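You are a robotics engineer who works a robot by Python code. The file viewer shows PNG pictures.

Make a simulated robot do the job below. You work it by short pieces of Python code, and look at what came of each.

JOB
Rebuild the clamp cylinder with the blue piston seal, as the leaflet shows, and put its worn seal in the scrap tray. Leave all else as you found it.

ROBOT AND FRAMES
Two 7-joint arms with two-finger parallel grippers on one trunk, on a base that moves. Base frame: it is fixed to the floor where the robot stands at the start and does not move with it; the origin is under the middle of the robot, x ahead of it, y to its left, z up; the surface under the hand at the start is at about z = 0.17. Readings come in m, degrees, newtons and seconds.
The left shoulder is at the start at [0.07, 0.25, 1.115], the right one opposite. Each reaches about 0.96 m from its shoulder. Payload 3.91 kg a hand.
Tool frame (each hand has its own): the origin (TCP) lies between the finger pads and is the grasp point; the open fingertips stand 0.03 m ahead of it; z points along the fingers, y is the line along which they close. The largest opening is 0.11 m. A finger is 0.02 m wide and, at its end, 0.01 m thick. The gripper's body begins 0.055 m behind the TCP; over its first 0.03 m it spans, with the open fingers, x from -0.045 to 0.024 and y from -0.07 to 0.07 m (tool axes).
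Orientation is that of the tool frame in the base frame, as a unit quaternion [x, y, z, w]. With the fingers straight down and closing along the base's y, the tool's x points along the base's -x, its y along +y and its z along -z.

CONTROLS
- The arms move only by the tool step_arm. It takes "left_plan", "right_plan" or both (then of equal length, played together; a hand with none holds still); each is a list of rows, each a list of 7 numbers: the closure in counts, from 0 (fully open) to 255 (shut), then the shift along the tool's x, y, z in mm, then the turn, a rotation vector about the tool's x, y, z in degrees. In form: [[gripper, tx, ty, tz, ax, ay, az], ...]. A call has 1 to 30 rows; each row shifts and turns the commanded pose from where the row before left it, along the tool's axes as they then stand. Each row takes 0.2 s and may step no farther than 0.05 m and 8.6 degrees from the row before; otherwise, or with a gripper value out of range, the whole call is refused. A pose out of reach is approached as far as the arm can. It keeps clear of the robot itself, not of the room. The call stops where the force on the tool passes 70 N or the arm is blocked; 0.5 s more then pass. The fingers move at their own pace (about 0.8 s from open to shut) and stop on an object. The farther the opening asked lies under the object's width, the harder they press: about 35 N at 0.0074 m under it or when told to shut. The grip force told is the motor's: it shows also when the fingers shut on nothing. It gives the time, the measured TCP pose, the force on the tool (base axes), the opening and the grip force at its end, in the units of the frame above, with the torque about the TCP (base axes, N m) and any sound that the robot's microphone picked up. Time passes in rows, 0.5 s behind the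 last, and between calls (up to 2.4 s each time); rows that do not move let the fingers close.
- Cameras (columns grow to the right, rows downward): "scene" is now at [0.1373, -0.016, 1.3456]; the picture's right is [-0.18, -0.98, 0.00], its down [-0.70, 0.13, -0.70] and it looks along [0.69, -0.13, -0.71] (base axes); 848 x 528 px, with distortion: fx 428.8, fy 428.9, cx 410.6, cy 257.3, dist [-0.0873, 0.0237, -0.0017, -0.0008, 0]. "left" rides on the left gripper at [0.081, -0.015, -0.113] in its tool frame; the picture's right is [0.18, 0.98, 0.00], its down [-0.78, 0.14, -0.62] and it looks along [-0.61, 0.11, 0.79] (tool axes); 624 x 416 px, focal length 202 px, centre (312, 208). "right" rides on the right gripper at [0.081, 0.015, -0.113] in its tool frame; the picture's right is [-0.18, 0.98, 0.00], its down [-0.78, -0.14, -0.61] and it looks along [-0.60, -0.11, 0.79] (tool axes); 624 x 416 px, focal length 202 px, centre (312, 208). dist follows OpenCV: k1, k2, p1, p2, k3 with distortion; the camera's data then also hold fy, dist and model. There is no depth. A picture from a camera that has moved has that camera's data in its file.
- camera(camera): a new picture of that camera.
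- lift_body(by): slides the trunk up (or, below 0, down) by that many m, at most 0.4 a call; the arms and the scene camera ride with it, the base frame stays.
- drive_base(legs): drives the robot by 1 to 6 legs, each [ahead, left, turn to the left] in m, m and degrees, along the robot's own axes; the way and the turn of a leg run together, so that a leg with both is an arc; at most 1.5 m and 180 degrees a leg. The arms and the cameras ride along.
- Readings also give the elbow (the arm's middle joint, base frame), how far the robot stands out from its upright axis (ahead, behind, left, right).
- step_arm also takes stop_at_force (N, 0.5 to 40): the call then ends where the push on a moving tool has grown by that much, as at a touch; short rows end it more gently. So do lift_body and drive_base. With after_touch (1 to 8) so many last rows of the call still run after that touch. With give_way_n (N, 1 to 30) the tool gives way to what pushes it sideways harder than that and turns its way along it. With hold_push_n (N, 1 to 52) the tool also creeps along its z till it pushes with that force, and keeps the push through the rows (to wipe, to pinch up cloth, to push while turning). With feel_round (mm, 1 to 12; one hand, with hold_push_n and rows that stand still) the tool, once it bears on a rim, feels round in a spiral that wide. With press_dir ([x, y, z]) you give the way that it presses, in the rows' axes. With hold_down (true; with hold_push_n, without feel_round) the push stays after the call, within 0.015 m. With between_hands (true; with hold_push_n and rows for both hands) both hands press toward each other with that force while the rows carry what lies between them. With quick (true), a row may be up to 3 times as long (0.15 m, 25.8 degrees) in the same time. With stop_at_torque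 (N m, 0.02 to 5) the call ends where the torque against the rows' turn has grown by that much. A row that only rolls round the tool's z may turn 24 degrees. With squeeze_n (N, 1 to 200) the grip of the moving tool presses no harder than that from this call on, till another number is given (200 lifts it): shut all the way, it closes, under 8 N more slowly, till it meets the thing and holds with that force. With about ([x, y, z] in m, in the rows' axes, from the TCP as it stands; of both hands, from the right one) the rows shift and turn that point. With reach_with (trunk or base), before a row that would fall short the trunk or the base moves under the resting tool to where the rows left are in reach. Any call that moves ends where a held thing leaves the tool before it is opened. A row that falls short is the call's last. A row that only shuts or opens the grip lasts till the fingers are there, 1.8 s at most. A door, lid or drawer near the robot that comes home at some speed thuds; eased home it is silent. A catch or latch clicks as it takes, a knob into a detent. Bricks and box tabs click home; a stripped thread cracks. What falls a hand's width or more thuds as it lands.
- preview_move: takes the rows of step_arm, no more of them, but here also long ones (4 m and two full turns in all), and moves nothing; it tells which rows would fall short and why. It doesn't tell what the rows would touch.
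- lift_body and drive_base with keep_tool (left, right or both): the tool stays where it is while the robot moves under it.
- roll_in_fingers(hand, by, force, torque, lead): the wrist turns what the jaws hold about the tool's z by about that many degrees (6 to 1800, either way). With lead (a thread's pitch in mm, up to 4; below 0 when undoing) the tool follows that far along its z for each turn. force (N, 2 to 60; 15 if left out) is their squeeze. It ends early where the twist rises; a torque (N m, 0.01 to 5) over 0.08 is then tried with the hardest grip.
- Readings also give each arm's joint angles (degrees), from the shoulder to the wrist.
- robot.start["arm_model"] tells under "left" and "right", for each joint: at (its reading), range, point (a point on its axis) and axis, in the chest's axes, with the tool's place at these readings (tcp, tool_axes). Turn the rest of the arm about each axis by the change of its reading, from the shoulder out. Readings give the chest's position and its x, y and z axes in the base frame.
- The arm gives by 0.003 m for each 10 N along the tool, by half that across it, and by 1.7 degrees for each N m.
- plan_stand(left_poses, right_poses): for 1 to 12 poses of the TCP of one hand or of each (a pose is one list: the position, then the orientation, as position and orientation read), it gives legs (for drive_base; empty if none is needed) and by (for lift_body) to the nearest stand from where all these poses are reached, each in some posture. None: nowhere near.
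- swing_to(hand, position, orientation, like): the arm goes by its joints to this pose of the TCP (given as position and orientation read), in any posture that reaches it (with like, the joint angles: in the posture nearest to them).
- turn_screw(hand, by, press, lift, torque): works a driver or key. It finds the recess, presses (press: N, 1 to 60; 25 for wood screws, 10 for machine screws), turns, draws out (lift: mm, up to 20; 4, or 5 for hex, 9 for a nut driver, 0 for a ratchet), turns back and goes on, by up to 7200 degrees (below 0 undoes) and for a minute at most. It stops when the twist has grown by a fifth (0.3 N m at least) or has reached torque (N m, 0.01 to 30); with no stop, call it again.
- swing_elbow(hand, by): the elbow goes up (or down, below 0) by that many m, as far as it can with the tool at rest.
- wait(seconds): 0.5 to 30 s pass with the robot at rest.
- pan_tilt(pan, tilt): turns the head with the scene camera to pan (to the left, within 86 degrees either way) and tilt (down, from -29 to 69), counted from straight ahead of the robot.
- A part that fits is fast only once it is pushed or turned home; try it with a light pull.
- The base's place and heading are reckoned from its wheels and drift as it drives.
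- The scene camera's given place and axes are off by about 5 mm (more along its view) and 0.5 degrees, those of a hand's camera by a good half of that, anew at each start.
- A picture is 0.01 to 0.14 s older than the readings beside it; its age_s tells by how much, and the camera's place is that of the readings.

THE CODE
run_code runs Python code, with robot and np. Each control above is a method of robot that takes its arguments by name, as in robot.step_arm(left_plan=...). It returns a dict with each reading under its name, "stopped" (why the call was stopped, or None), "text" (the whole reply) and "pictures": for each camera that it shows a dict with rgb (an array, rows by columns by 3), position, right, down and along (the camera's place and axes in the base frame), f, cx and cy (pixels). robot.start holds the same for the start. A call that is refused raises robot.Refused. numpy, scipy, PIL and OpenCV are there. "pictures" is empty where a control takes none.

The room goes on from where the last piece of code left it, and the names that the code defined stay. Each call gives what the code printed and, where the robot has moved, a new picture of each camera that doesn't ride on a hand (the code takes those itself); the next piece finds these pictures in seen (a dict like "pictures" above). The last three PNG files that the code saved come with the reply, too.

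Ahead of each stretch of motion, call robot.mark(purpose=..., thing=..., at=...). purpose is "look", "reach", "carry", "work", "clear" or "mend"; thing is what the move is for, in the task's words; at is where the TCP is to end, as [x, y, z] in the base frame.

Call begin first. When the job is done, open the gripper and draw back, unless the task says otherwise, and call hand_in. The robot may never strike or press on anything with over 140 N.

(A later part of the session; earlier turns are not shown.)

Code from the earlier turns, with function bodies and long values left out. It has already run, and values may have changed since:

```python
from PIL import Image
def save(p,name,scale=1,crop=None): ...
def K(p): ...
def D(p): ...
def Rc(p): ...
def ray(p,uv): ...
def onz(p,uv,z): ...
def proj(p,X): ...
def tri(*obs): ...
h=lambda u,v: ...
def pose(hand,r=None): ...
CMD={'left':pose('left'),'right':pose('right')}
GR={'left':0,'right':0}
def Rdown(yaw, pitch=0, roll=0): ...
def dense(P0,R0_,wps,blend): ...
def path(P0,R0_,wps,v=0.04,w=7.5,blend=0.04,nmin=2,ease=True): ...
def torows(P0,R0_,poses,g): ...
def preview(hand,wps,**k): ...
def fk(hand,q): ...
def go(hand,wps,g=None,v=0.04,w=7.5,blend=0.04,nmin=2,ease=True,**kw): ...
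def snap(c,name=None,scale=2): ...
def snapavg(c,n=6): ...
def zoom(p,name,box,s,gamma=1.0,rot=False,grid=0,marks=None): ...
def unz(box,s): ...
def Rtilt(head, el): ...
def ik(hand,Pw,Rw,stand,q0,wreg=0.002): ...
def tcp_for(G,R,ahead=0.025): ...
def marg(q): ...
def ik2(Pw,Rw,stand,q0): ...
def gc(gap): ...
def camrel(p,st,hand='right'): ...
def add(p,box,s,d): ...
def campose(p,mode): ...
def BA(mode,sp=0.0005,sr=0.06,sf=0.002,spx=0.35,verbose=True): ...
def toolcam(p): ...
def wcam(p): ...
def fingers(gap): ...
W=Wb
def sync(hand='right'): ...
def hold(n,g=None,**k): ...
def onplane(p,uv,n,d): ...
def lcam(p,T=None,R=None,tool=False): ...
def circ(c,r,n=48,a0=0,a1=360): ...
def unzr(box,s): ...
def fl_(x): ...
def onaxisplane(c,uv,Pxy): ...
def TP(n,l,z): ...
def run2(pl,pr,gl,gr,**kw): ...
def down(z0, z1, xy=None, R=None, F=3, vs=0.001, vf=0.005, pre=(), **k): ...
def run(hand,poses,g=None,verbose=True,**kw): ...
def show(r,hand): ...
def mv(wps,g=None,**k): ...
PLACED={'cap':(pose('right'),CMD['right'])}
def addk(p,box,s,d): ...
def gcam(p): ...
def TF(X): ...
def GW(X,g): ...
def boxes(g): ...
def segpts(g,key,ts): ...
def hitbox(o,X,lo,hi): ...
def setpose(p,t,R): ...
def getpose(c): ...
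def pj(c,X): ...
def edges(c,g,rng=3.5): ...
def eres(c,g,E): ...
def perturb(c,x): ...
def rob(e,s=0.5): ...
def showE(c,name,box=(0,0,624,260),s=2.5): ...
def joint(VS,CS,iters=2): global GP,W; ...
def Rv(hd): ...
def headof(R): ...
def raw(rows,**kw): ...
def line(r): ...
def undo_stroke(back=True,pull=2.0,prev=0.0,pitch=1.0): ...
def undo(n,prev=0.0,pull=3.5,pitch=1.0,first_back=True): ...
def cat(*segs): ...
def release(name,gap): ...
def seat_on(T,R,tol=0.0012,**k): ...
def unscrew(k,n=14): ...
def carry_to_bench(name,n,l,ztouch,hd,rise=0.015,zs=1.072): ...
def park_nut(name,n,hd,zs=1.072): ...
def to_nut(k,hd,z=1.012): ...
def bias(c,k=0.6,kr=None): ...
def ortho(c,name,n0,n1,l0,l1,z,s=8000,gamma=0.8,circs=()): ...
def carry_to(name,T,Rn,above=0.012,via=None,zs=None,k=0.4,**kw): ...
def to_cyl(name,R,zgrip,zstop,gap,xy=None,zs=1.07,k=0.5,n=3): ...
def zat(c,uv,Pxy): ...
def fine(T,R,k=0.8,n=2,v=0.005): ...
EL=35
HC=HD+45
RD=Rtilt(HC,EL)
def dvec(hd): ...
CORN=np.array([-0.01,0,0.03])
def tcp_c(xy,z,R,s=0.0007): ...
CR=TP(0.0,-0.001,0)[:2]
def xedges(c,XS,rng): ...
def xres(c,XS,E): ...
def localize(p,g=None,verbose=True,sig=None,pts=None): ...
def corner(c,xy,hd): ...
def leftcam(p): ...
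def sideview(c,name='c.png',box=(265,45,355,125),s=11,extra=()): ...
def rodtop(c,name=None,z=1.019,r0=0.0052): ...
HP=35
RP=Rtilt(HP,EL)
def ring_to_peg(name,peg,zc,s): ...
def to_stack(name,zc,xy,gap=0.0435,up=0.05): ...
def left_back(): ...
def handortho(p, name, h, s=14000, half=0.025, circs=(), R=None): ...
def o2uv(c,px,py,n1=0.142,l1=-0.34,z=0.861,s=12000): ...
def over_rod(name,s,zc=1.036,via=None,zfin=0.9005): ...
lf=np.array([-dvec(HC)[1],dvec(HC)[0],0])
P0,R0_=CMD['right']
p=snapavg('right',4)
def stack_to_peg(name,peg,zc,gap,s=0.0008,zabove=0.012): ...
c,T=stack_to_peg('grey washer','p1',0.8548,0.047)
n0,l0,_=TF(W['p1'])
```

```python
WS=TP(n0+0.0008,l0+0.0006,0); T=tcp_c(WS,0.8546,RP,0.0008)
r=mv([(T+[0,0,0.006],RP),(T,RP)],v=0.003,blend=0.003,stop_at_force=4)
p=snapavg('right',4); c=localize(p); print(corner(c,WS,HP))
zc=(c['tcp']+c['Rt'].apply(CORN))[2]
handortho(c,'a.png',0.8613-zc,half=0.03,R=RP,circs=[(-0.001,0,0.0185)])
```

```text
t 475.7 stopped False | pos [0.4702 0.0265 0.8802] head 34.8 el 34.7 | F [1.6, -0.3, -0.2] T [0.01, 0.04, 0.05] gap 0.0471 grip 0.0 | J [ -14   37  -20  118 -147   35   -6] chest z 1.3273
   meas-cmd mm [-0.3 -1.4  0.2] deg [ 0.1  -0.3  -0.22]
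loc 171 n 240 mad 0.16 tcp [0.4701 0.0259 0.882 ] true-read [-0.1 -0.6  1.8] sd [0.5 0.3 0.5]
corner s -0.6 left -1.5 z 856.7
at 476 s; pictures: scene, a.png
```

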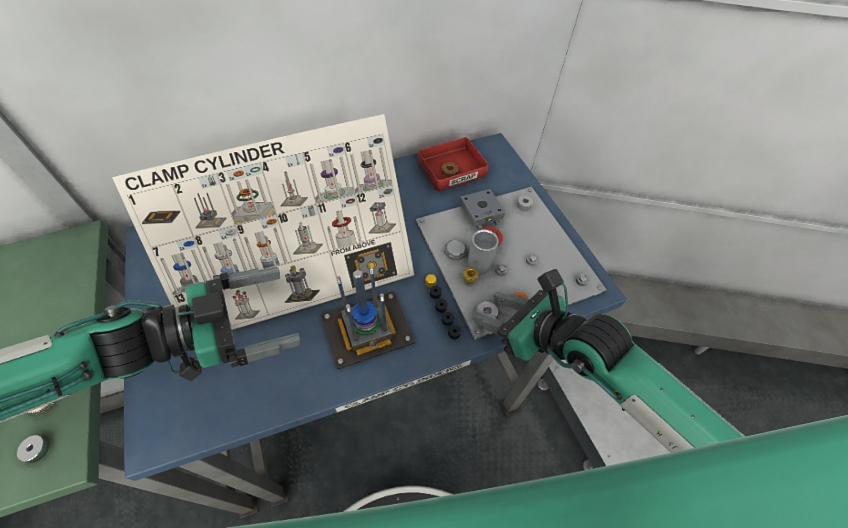

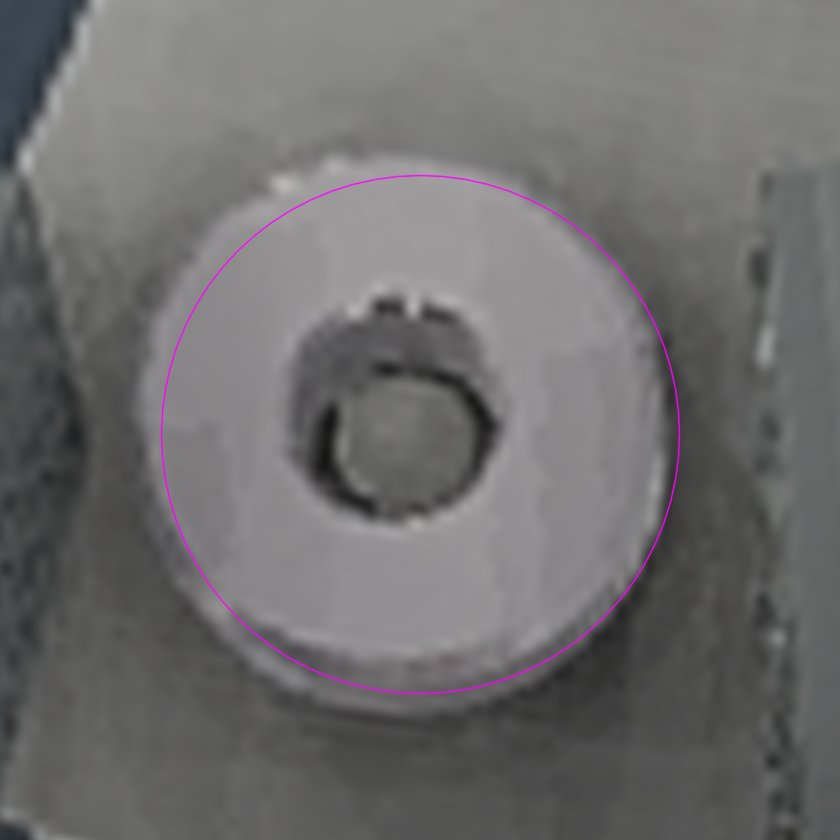

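```python
print(bias(c,0.9))
r=mv([(T+[0,0,0.0003],RP)],v=0.002,verbose=False)
p=snapavg('right',4); c=localize(p); print(corner(c,WS,HP))
zc=(c['tcp']+c['Rt'].apply(CORN))[2]
o1=handortho(c,None,0.8613-zc,half=0.025,R=RP,circs=[(-0.001,0,0.0185)])
X=c['tcp']+c['Rt'].apply(CORN)-np.r_[WS[:2],0]; dP=np.r_[dvec(HP)[:2],0]
if abs(zc-0.8549)<0.001 and -0.0003<X@dP<0.002:
    r=hold(1,g=255,squeeze_n=200)
    p=snapavg('right',4); c=localize(p); print(corner(c,WS,HP)); Wa1=c
    zc=(c['tcp']+c['Rt'].apply(CORN))[2]
    o2=handortho(c,None,0.8613-zc,half=0.025,R=RP,circs=[(-0.001,0,0.0185)])
    Image.fromarray(np.hstack([o1,o2])).save('a.png')
else: Image.fromarray(o1).save('a.png')
```

```text
[-0.44 -2.01  2.01  0.19 -0.26 -0.26]
loc 172 n 235 mad 0.16 tcp [0.4701 0.0279 0.8801] true-read [-0.  -0.5  1.7] sd [0.5 0.3 0.5]
corner s 0.4 left 0.2 z 854.7
t 477.8 stopped False | pos [0.4715 0.0303 0.8801] head 35.4 el 35.3 | F [0.1, 1.3, 0.2] T [0.02, 0.02, 0.02] gap 0.0366 grip 34.9 | J [ -13   37  -20  118 -147   35   -6] chest z 1.3271
   meas-cmd mm [ 1.   2.4 -0.2] deg [-0.37  0.14  0.41]
loc 173 n 232 mad 0.17 tcp [0.471  0.0279 0.8805] true-read [-0.5 -2.4  0.4] sd [0.5 0.3 0.5]
corner s 1.0 left -0.2 z 855.0
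at 478 s; pictures: scene, a.png
```

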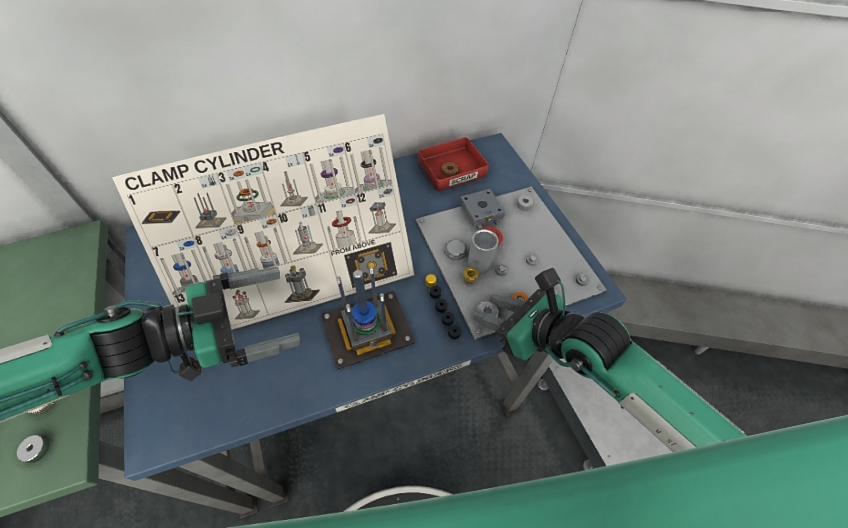

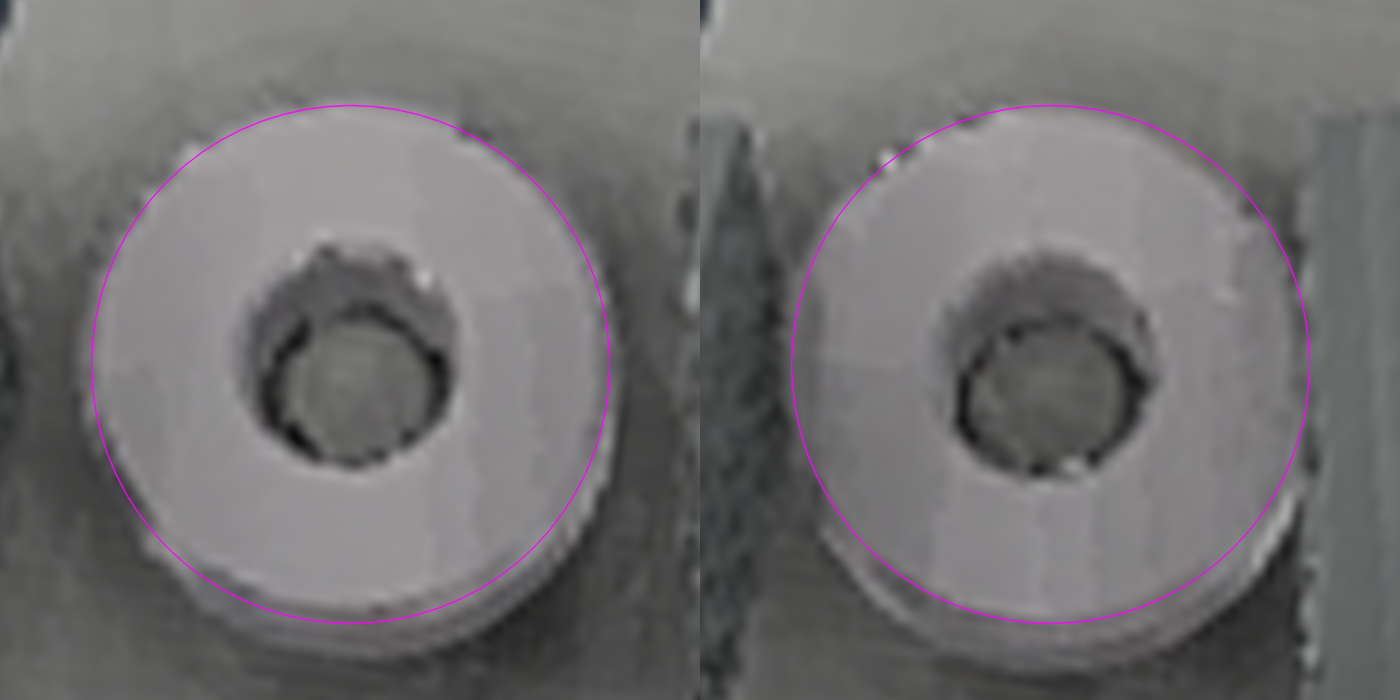

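```python
def look_rod(c,h,R0,s):
    zc=(c['tcp']+c['Rt'].apply(CORN))[2]
    o1=handortho(c,None,h,half=0.022,s=16000,circs=[(-s,0,R0),(-s,0,0.0075)]); o2=handortho(c,None,1.019-zc,half=0.022,s=16000,circs=[(-s,0,0.0052)])
    Image.fromarray(np.hstack([o1,o2])).save('a.png'); return sideview(c,box=(255,130,345,210))
R1=Rtilt(46,EL)
c=over_rod('grey washer',0.001,via=[(tcp_c(TP(-0.03,-0.16,0),1.03,R1,0),R1)],zfin=0.909)
print(bias(c,0.3))
c=fine(tcp_c(CR,1.028,RD,0.0012),RD,k=0.0,n=4,v=0.004); print(corner(c,CR,HC)); Wa2=c
cl=look_rod(c,0.0063,0.0185,0.001)
```

```text
t 481.2 stopped False | pos [0.4797 0.24   1.0638] head 57.4 el 35.4 | F [-0.5, 0.5, -0.9] T [-0.04, 0.0, 0.01] gap 0.0365 grip 35.2 | J [  19   22  -40  129 -144   70    1] chest z 1.3279
   meas-cmd mm [ 0.6  1.4 -1.6] deg [-0.24  0.28  0.3 ]
loc 174 n 60 mad 0.04 tcp [0.4791 0.24   1.0634] true-read [-0.6 -0.  -0.4] sd [0.7 0.7 1. ]
[-0.    1.34 -1.99 -0.22  0.35  0.27] corner s 2.0 left 0.9 z 1037.9
[-0.    0.87 -1.29 -0.15  0.23  0.18]
true-target mm/deg [-1.6   1.49 -1.48 -0.53 -0.13  0.18]
corner s 1.4 left 2.0 z 1026.4
left shift [-0.12  0.16]
at 482 s; pictures: scene, a.png, c.png
```

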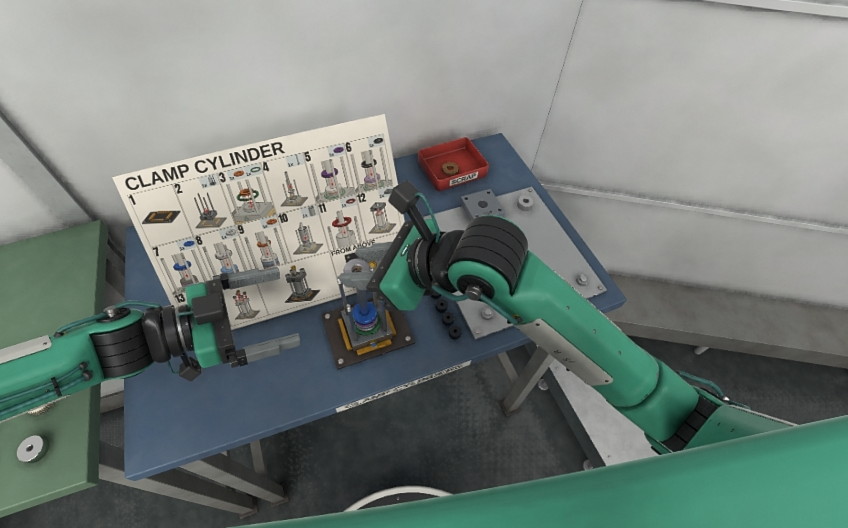

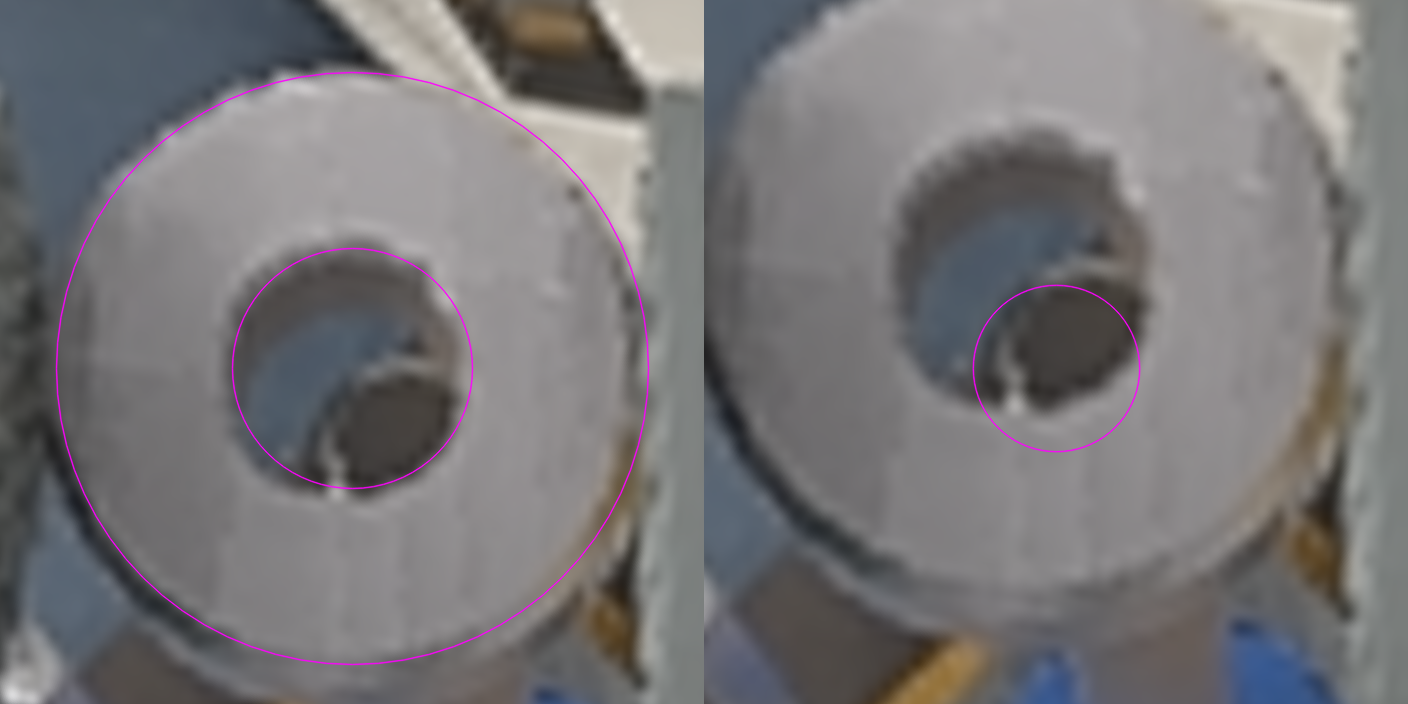

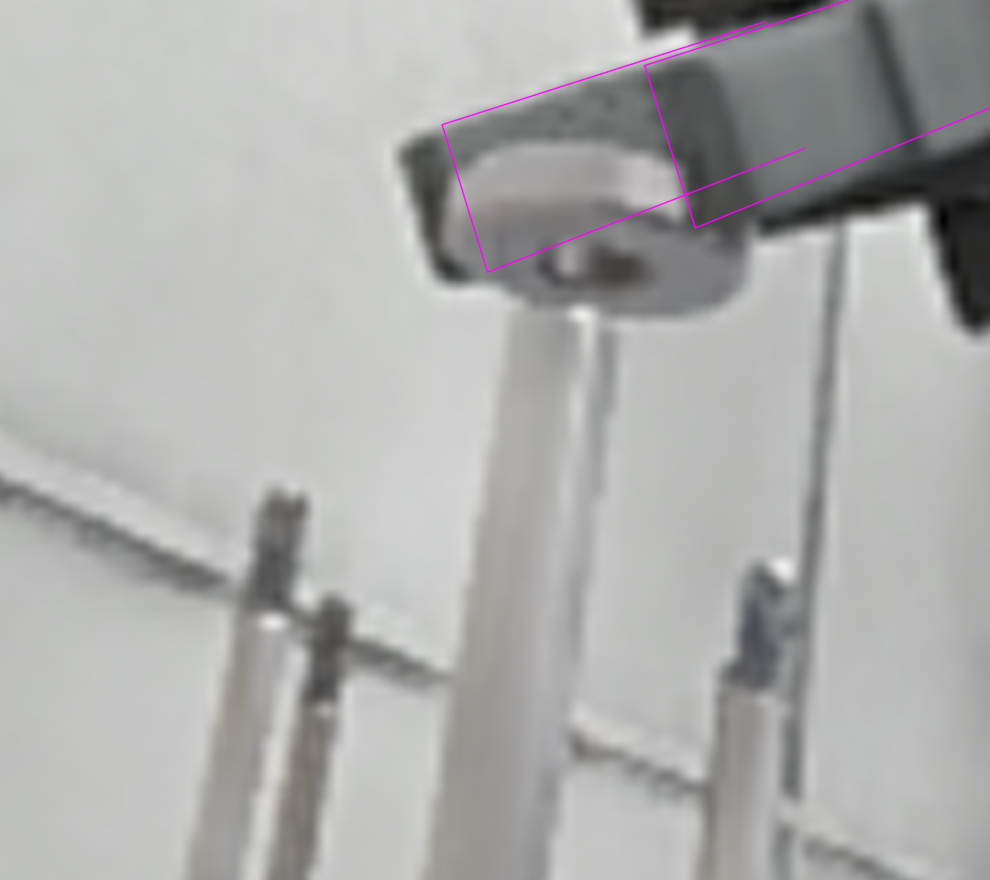

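```python
print(bias(c,0.9))
T=tcp_c(CR,1.0245,RD,0.0019)-0.0005*lf
r=down(T[2]-0.001,tcp_c(CR,1.010,RD)[2],xy=T,R=RD,F=3,vs=0.0015,vf=0.002,pre=[(T+[0,0,0.001],RD)])
p=snapavg('right',4); c=localize(p); print(corner(c,CR,HC))
cl=look_rod(c,0.0063,0.0185,0.001)
```

```text
[-1.6   1.49 -1.48 -0.53 -0.13  0.18]
t 485.3 stopped False | pos [0.4788 0.2394 1.0348] head 56.9 el 34.4 | F [-0.3, -0.8, -1.1] T [0.04, -0.04, 0.01] gap 0.0365 grip 35.0 | J [  16   23  -40  127 -146   65   -1] chest z 1.3279
   meas-cmd mm [-1.2  0.3 -0.6] deg [ 0.59 -0.26 -0.21]
loc 177 n 97 mad 0.07 tcp [0.4788 0.2389 1.0349] true-read [ 0.  -0.5  0.1] sd [0.6 0.6 0.8]
corner s 1.3 left 0.4 z 1009.7
left shift [-0.09  0.15]
at 485 s; pictures: scene, a.png, c.png
```

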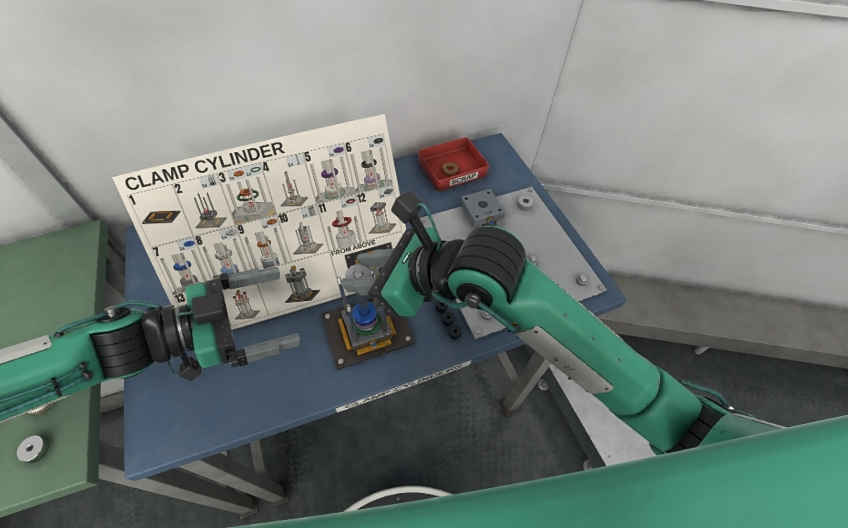

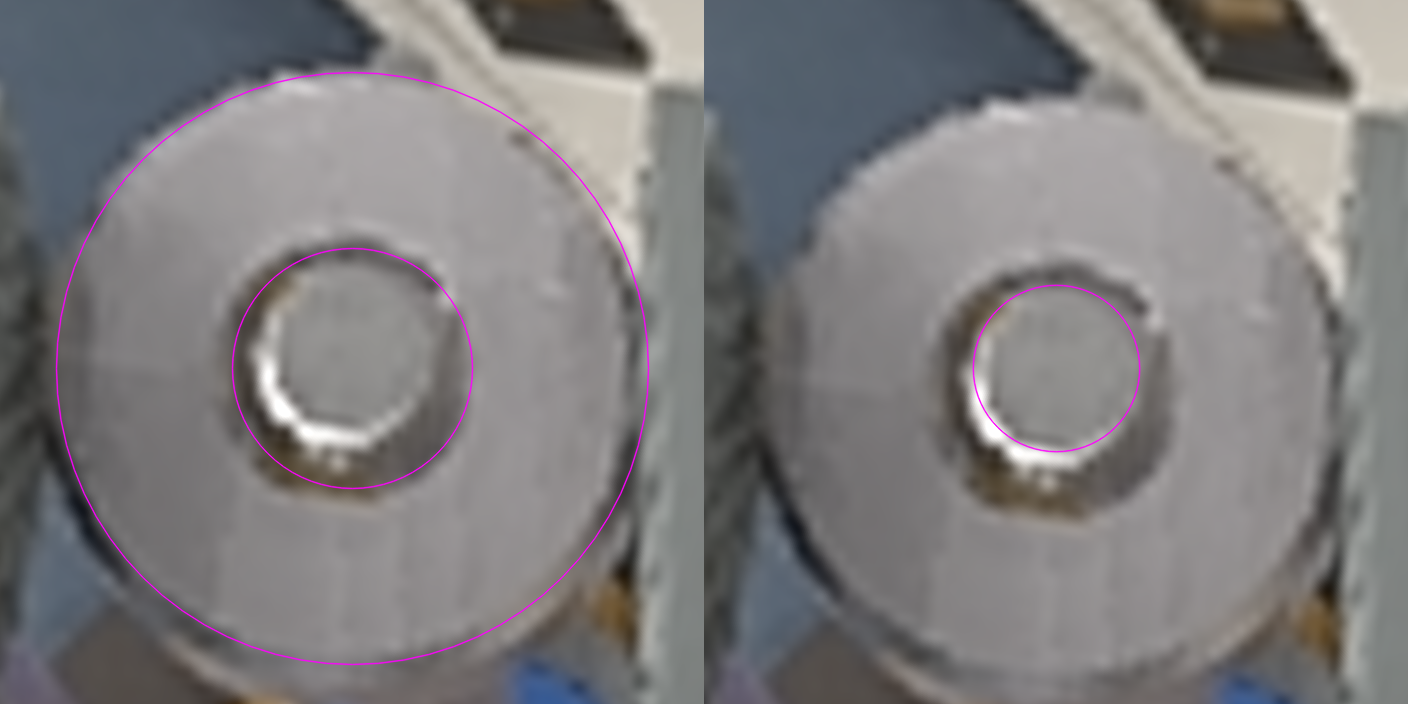

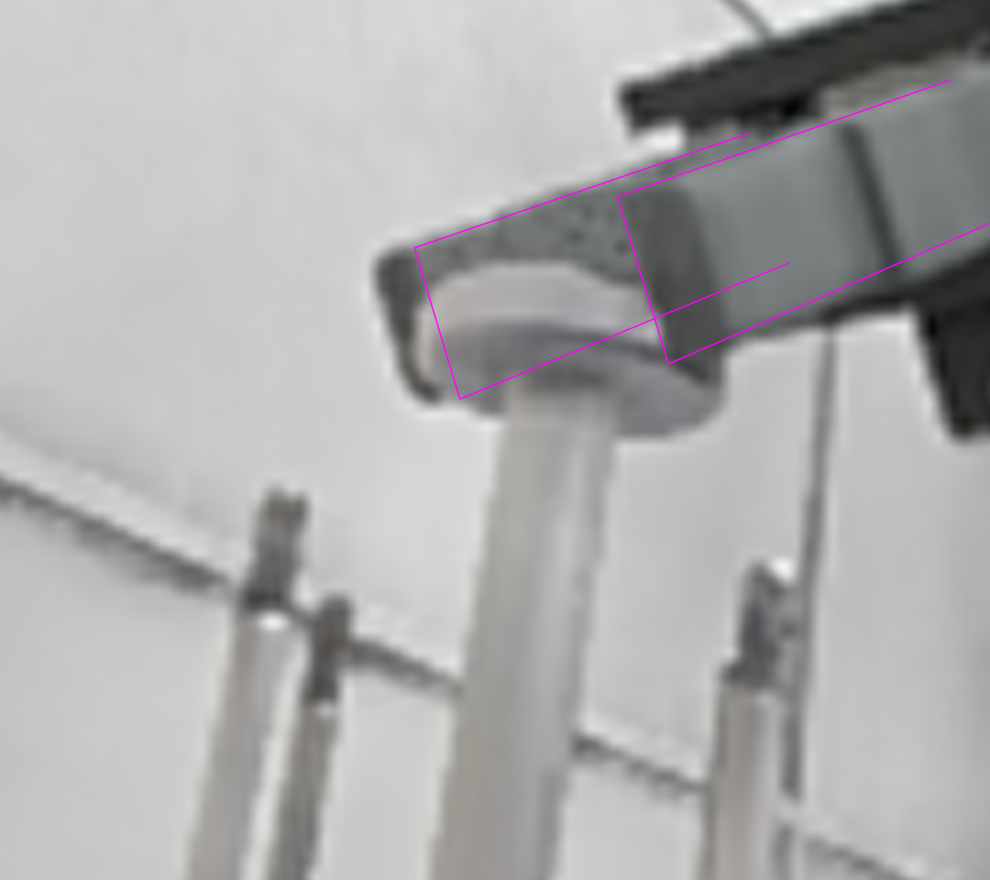

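```python
T=tcp_c(CR,0.9092,RD,0.0011)-0.0005*lf
r=down(T[2]+0.010,T[2]-0.002,xy=T,R=RD,F=4,vs=0.0015,vf=0.005)
p=snapavg('right',4); c=localize(p); print(corner(c,CR,HC))
handortho(c,'a.png',0.0063,half=0.03,circs=[(-0.001,0,0.0185)])
cl=sideview(c,box=(265,50,355,130))
print(r['text'])
```

```text
t 492.0 stopped True | pos [0.4812 0.2394 0.9314] head 56.9 el 34.8 | F [0.5, -0.8, -1.9] T [-0.01, 0.03, 0.01] gap 0.0365 grip 35.4 | J [  10   24  -43  116 -148   50   -9] chest z 1.3278
   >> heard: snap
   >> stopped in row 28 (right hand): the force on the tool changed by as much as was asked; the commanded pose now lies on the row's line, as far along as the tool got
   meas-cmd mm [ 1.6  0.9 -1.2] deg [ 0.19 -0.07 -0.19]
loc 179 n 109 mad 0.11 tcp [0.481  0.2396 0.9317] true-read [-0.2  0.2  0.3] sd [0.4 0.4 0.4]
corner s 2.9 left -1.0 z 906.3
left shift [-0.26  0.14]
time: 492.0
left_position: [0.4689, 0.3887, 0.9877]
left_orientation: [0.472, 0.616, -0.384, 0.499]
left_ft_force: [0.5, 0.0, -0.3]
left_ft_torque: [0.0, 0.02, 0.0]
left_finger_gap: 0.1096
left_grip_force: 0.0
left_joint angles: [43.8, 63.4, -84.2, 113.2, -4.8, 21.1, 54.3]
left_elbow: [0.2202, 0.8367, 1.1864]
right_position: [0.4812, 0.2394, 0.9314]
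right_orientation: [0.779, 0.422, 0.407, -0.221]
right_ft_force: [0.5, -0.8, -1.9]
right_ft_torque: [-0.01, 0.03, 0.01]
right_finger_gap: 0.0365
right_grip_force: 35.4
right_joint angles: [9.5, 24.3, -43.2, 116.3, -147.6, 49.9, -8.7]
right_elbow: [0.154, -0.1658, 0.9631]
right joints allow a turn about the tool's z of: [110.0, -210.0]
trunk travel left (down, up): [-0.762, 0.178]
robot x, y, heading: [0.0087, 0.2388, -0.3]
stands out: [0.531, 0.29, 0.675, 0.483]
chest position: [0.0123, 0.2388, 1.3278]
chest axes: [[1.0, -0.0013, -0.0026], [0.0013, 1.0, -0.0008], [0.0026, 0.0008, 1.0]]
head pan, tilt: [-8.0, 55.0]
heard: snap
stopped in row 28 (right hand): the force on the tool changed by as much as was asked; the commanded pose now lies on the row's line, as far along as the tool got
at 492 s; pictures: scene, a.png, c.png
```

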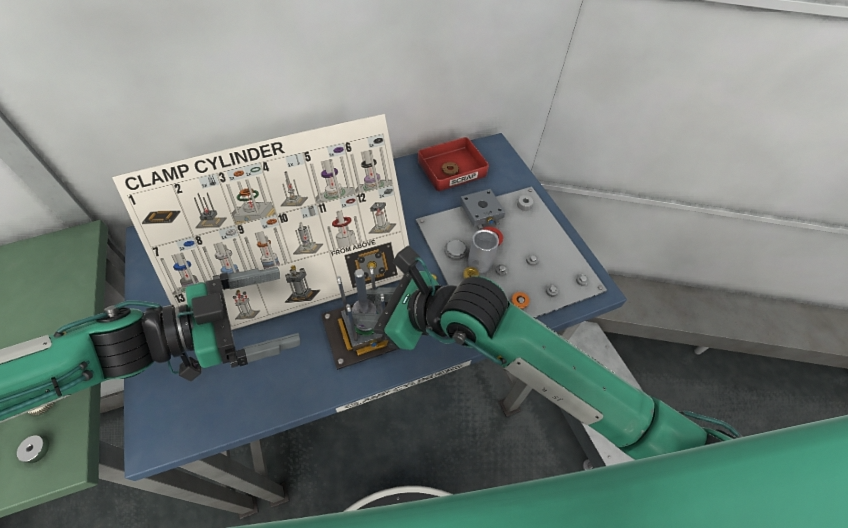

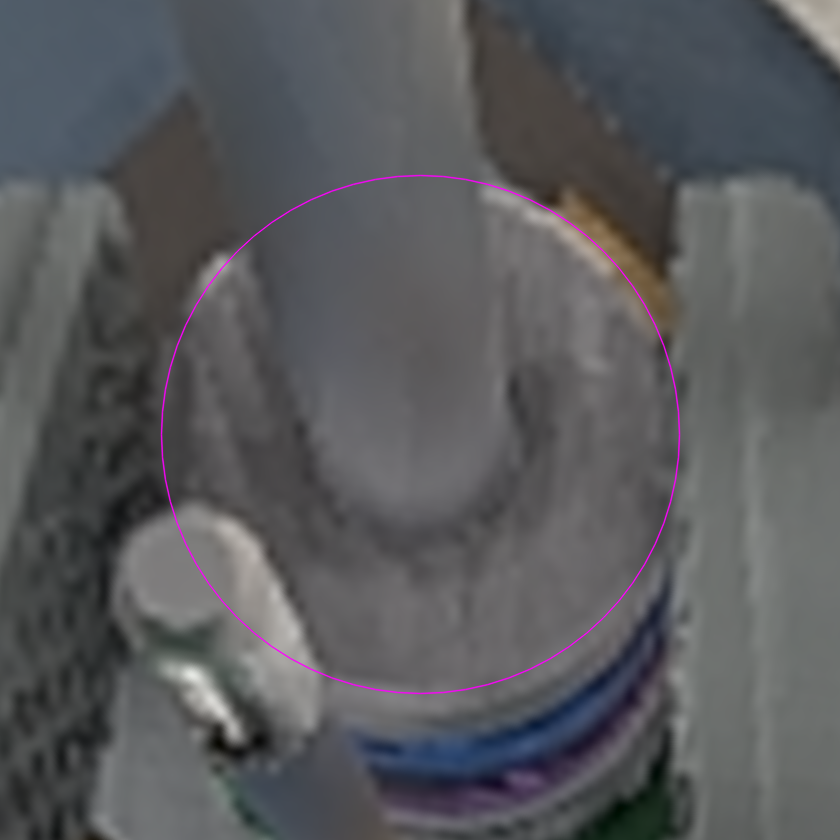

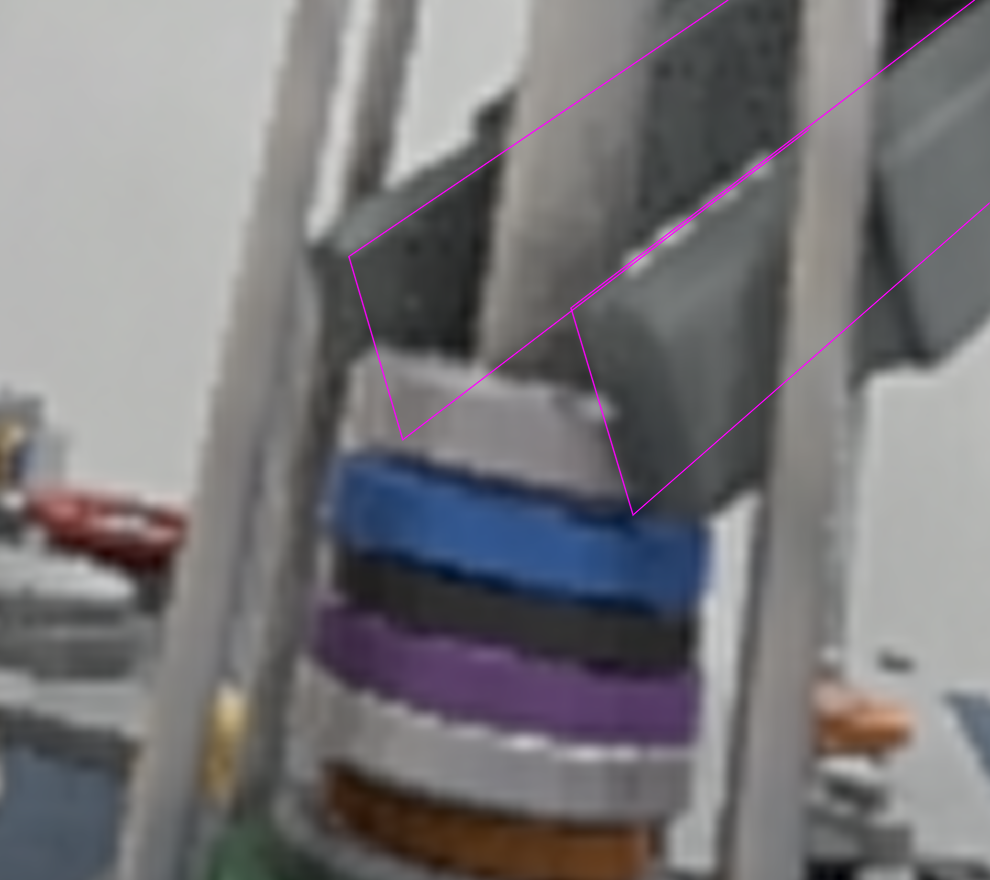

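```python
robot.mark(purpose="work",thing="grey washer",at=(CMD['right'][0]+[0,0,0.004]).tolist())
P0,R0_=CMD['right']; PW0=P0.copy()
pa=snapavg('left',4)
r=run('right',[(P0+[0,0,0.0012*(i+1)],R0_) for i in range(4)]+[(P0+[0,0,0.0048],R0_)]*3)
pb=snapavg('left',4)
o1=zoom(pa,'a.png',(275,35,345,125),9,0.8,rot=True); o2=zoom(pb,'a.png',(275,35,345,125),9,0.8,rot=True)
Image.fromarray(np.hstack([o1,o2])).save('a.png')
```

```text
t 493.5 stopped False | pos [0.4803 0.2398 0.9377] head 56.7 el 34.8 | F [-0.2, -0.5, -3.0] T [-0.02, 0.03, -0.01] gap 0.0365 grip 35.1 | J [  10   24  -43  117 -148   51   -8] chest z 1.3279
   meas-cmd mm [0.7 1.3 0.3] deg [ 0.17 -0.13 -0.39]
at 494 s; pictures: scene, a.png
```

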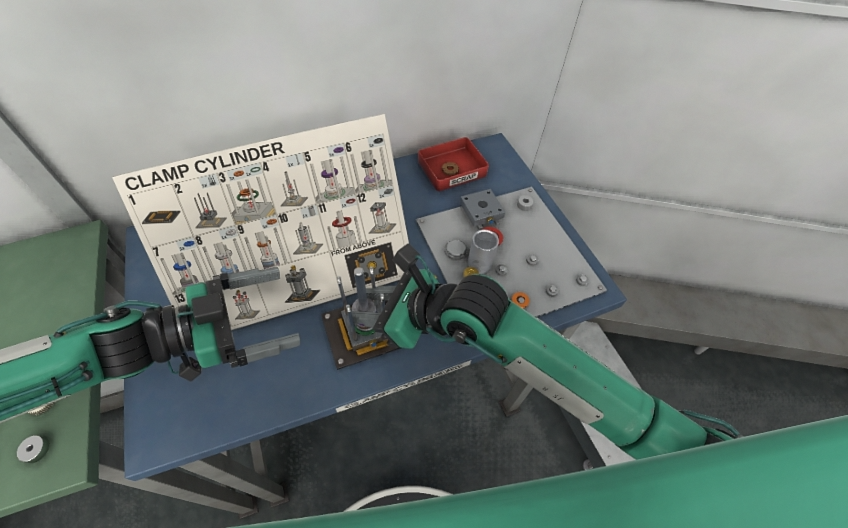

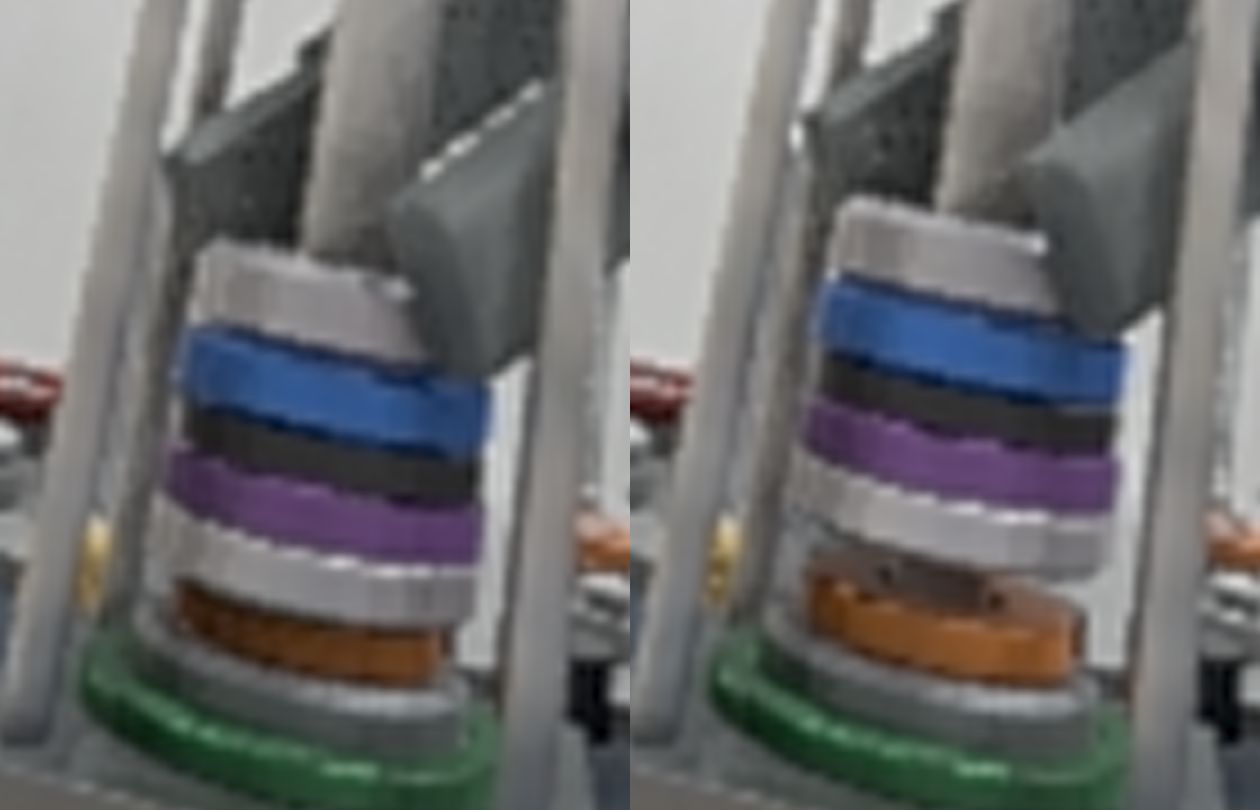

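```python
dC=np.r_[dvec(HC)[:2],0]
P0,R0_=CMD['right']; xy=P0-0.0012*dC+0.0005*lf
r=down(P0[2]-0.002,PW0[2]-0.003,xy=xy,F=5,vs=0.001,vf=0.002)
p=snapavg('right',3); c=localize(p); print(corner(c,CR,HC))
robot.mark(purpose="clear",thing="grey washer",at=tcp_c(CR,0.92,RD,-0.06).tolist())
r=hold(1,g=gc(0.0435))
p=snapavg('right',4); c=localize(p); print(corner(c,CR,HC))
handortho(c,'a.png',0.008,half=0.03,circs=[(-0.001,0,0.0185)])
cl=sideview(c,box=(265,40,355,125))
```

```text
t 495.3 stopped False | pos [0.4792 0.2393 0.9325] head 56.7 el 34.2 | F [1.8, -0.2, 3.9] T [0.02, -0.18, -0.07] gap 0.0365 grip 35.1 | J [   9   24  -43  116 -148   49   -9] chest z 1.328
   meas-cmd mm [0.7 1.6 2.9] deg [ 0.4  -0.77 -0.42]
loc 183 n 111 mad 0.14 tcp [0.4797 0.2395 0.9312] true-read [ 0.5  0.2 -1.3] sd [0.4 0.4 0.4]
corner s 2.4 left -0.2 z 906.0
t 496.3 stopped False | pos [0.4788 0.2395 0.9328] head 56.8 el 34.5 | F [-0.1, -0.1, 0.2] T [0.0, 0.02, -0.01] gap 0.0431 grip 0.0 | J [   9   24  -43  116 -148   50   -9] chest z 1.3279
   meas-cmd mm [0.3 1.8 3.2] deg [ 0.23 -0.57 -0.33]
loc 184 n 112 mad 0.10 tcp [0.4793 0.2396 0.9317] true-read [ 0.5  0.1 -1.1] sd [0.4 0.4 0.4]
corner s 2.2 left 0.1 z 906.5
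left shift [-0.03  0.03]
at 496 s; pictures: scene, a.png, c.png
```

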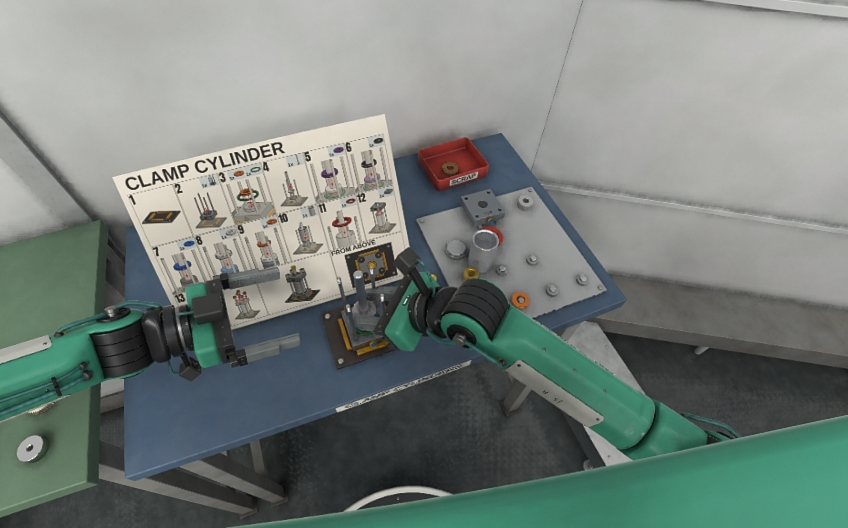

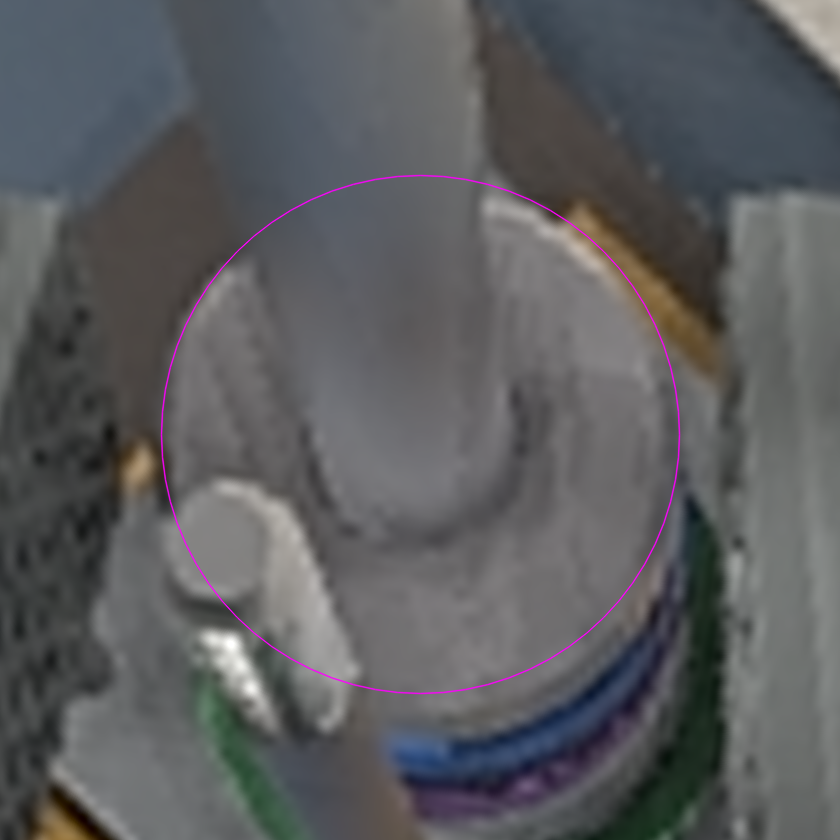

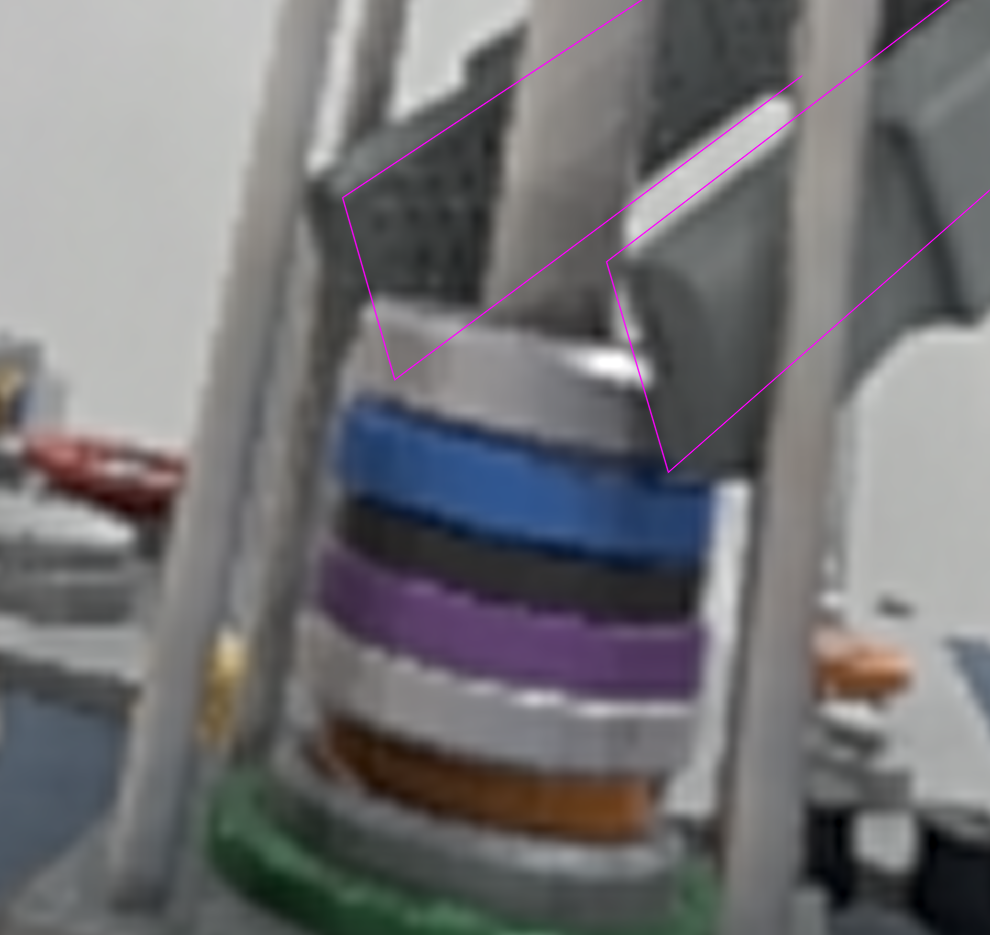

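```python
print(list(PLACED.keys()))
kb=[k for k in PLACED if 'bumper' in k][0]; print(corner(PLACED[kb]['c'],W['p2'],HP))
print(bias(c,0.5))
c,T=stack_to_peg('orange bumper','p2',0.8545,0.041)
n0,l0,_=TF(W['p2'])
ortho(c,'a.png',n0-0.025,n0+0.025,l0-0.025,l0+0.025,0.859,s=16000,circs=[(n0,l0,0.015),(n0,l0,0.008)])
cl=sideview(c,box=(265,40,355,125))
```

```text
['cap', 'thumb nut FR', 'thumb nut BL', 'thumb nut FL', 'thumb nut BR', 'brass gland', 'end cap', 'red ring', 'barrel', 'orange bumper', 'grey washer']
corner s 0.2 left -0.3 z 854.9
[ 0.81  1.9   2.13  0.32 -0.47 -0.33]
t 500.5 stopped False | pos [ 0.4871 -0.0381  0.8904] head 35.0 el 34.9 | F [-0.4, -0.7, -0.2] T [0.01, 0.04, -0.01] gap 0.0414 grip 0.1 | J [ -11   50  -21  116 -137   27   -4] chest z 1.3261
   meas-cmd mm [ 2.6  0.7 -1.5] deg [ 0.02 -0.06  0.02]
loc 186 n 340 mad 0.17 tcp [ 0.4866 -0.0386  0.8902] true-read [-0.5 -0.5 -0.2] sd [0.2 0.3 0.2]
[ 2.12  0.16 -1.66  0.33  0.13  0.16] corner s 2.7 left -0.9 z 864.9
left shift [ 0.26 -0.07]
at 501 s; pictures: scene, a.png, c.png
```

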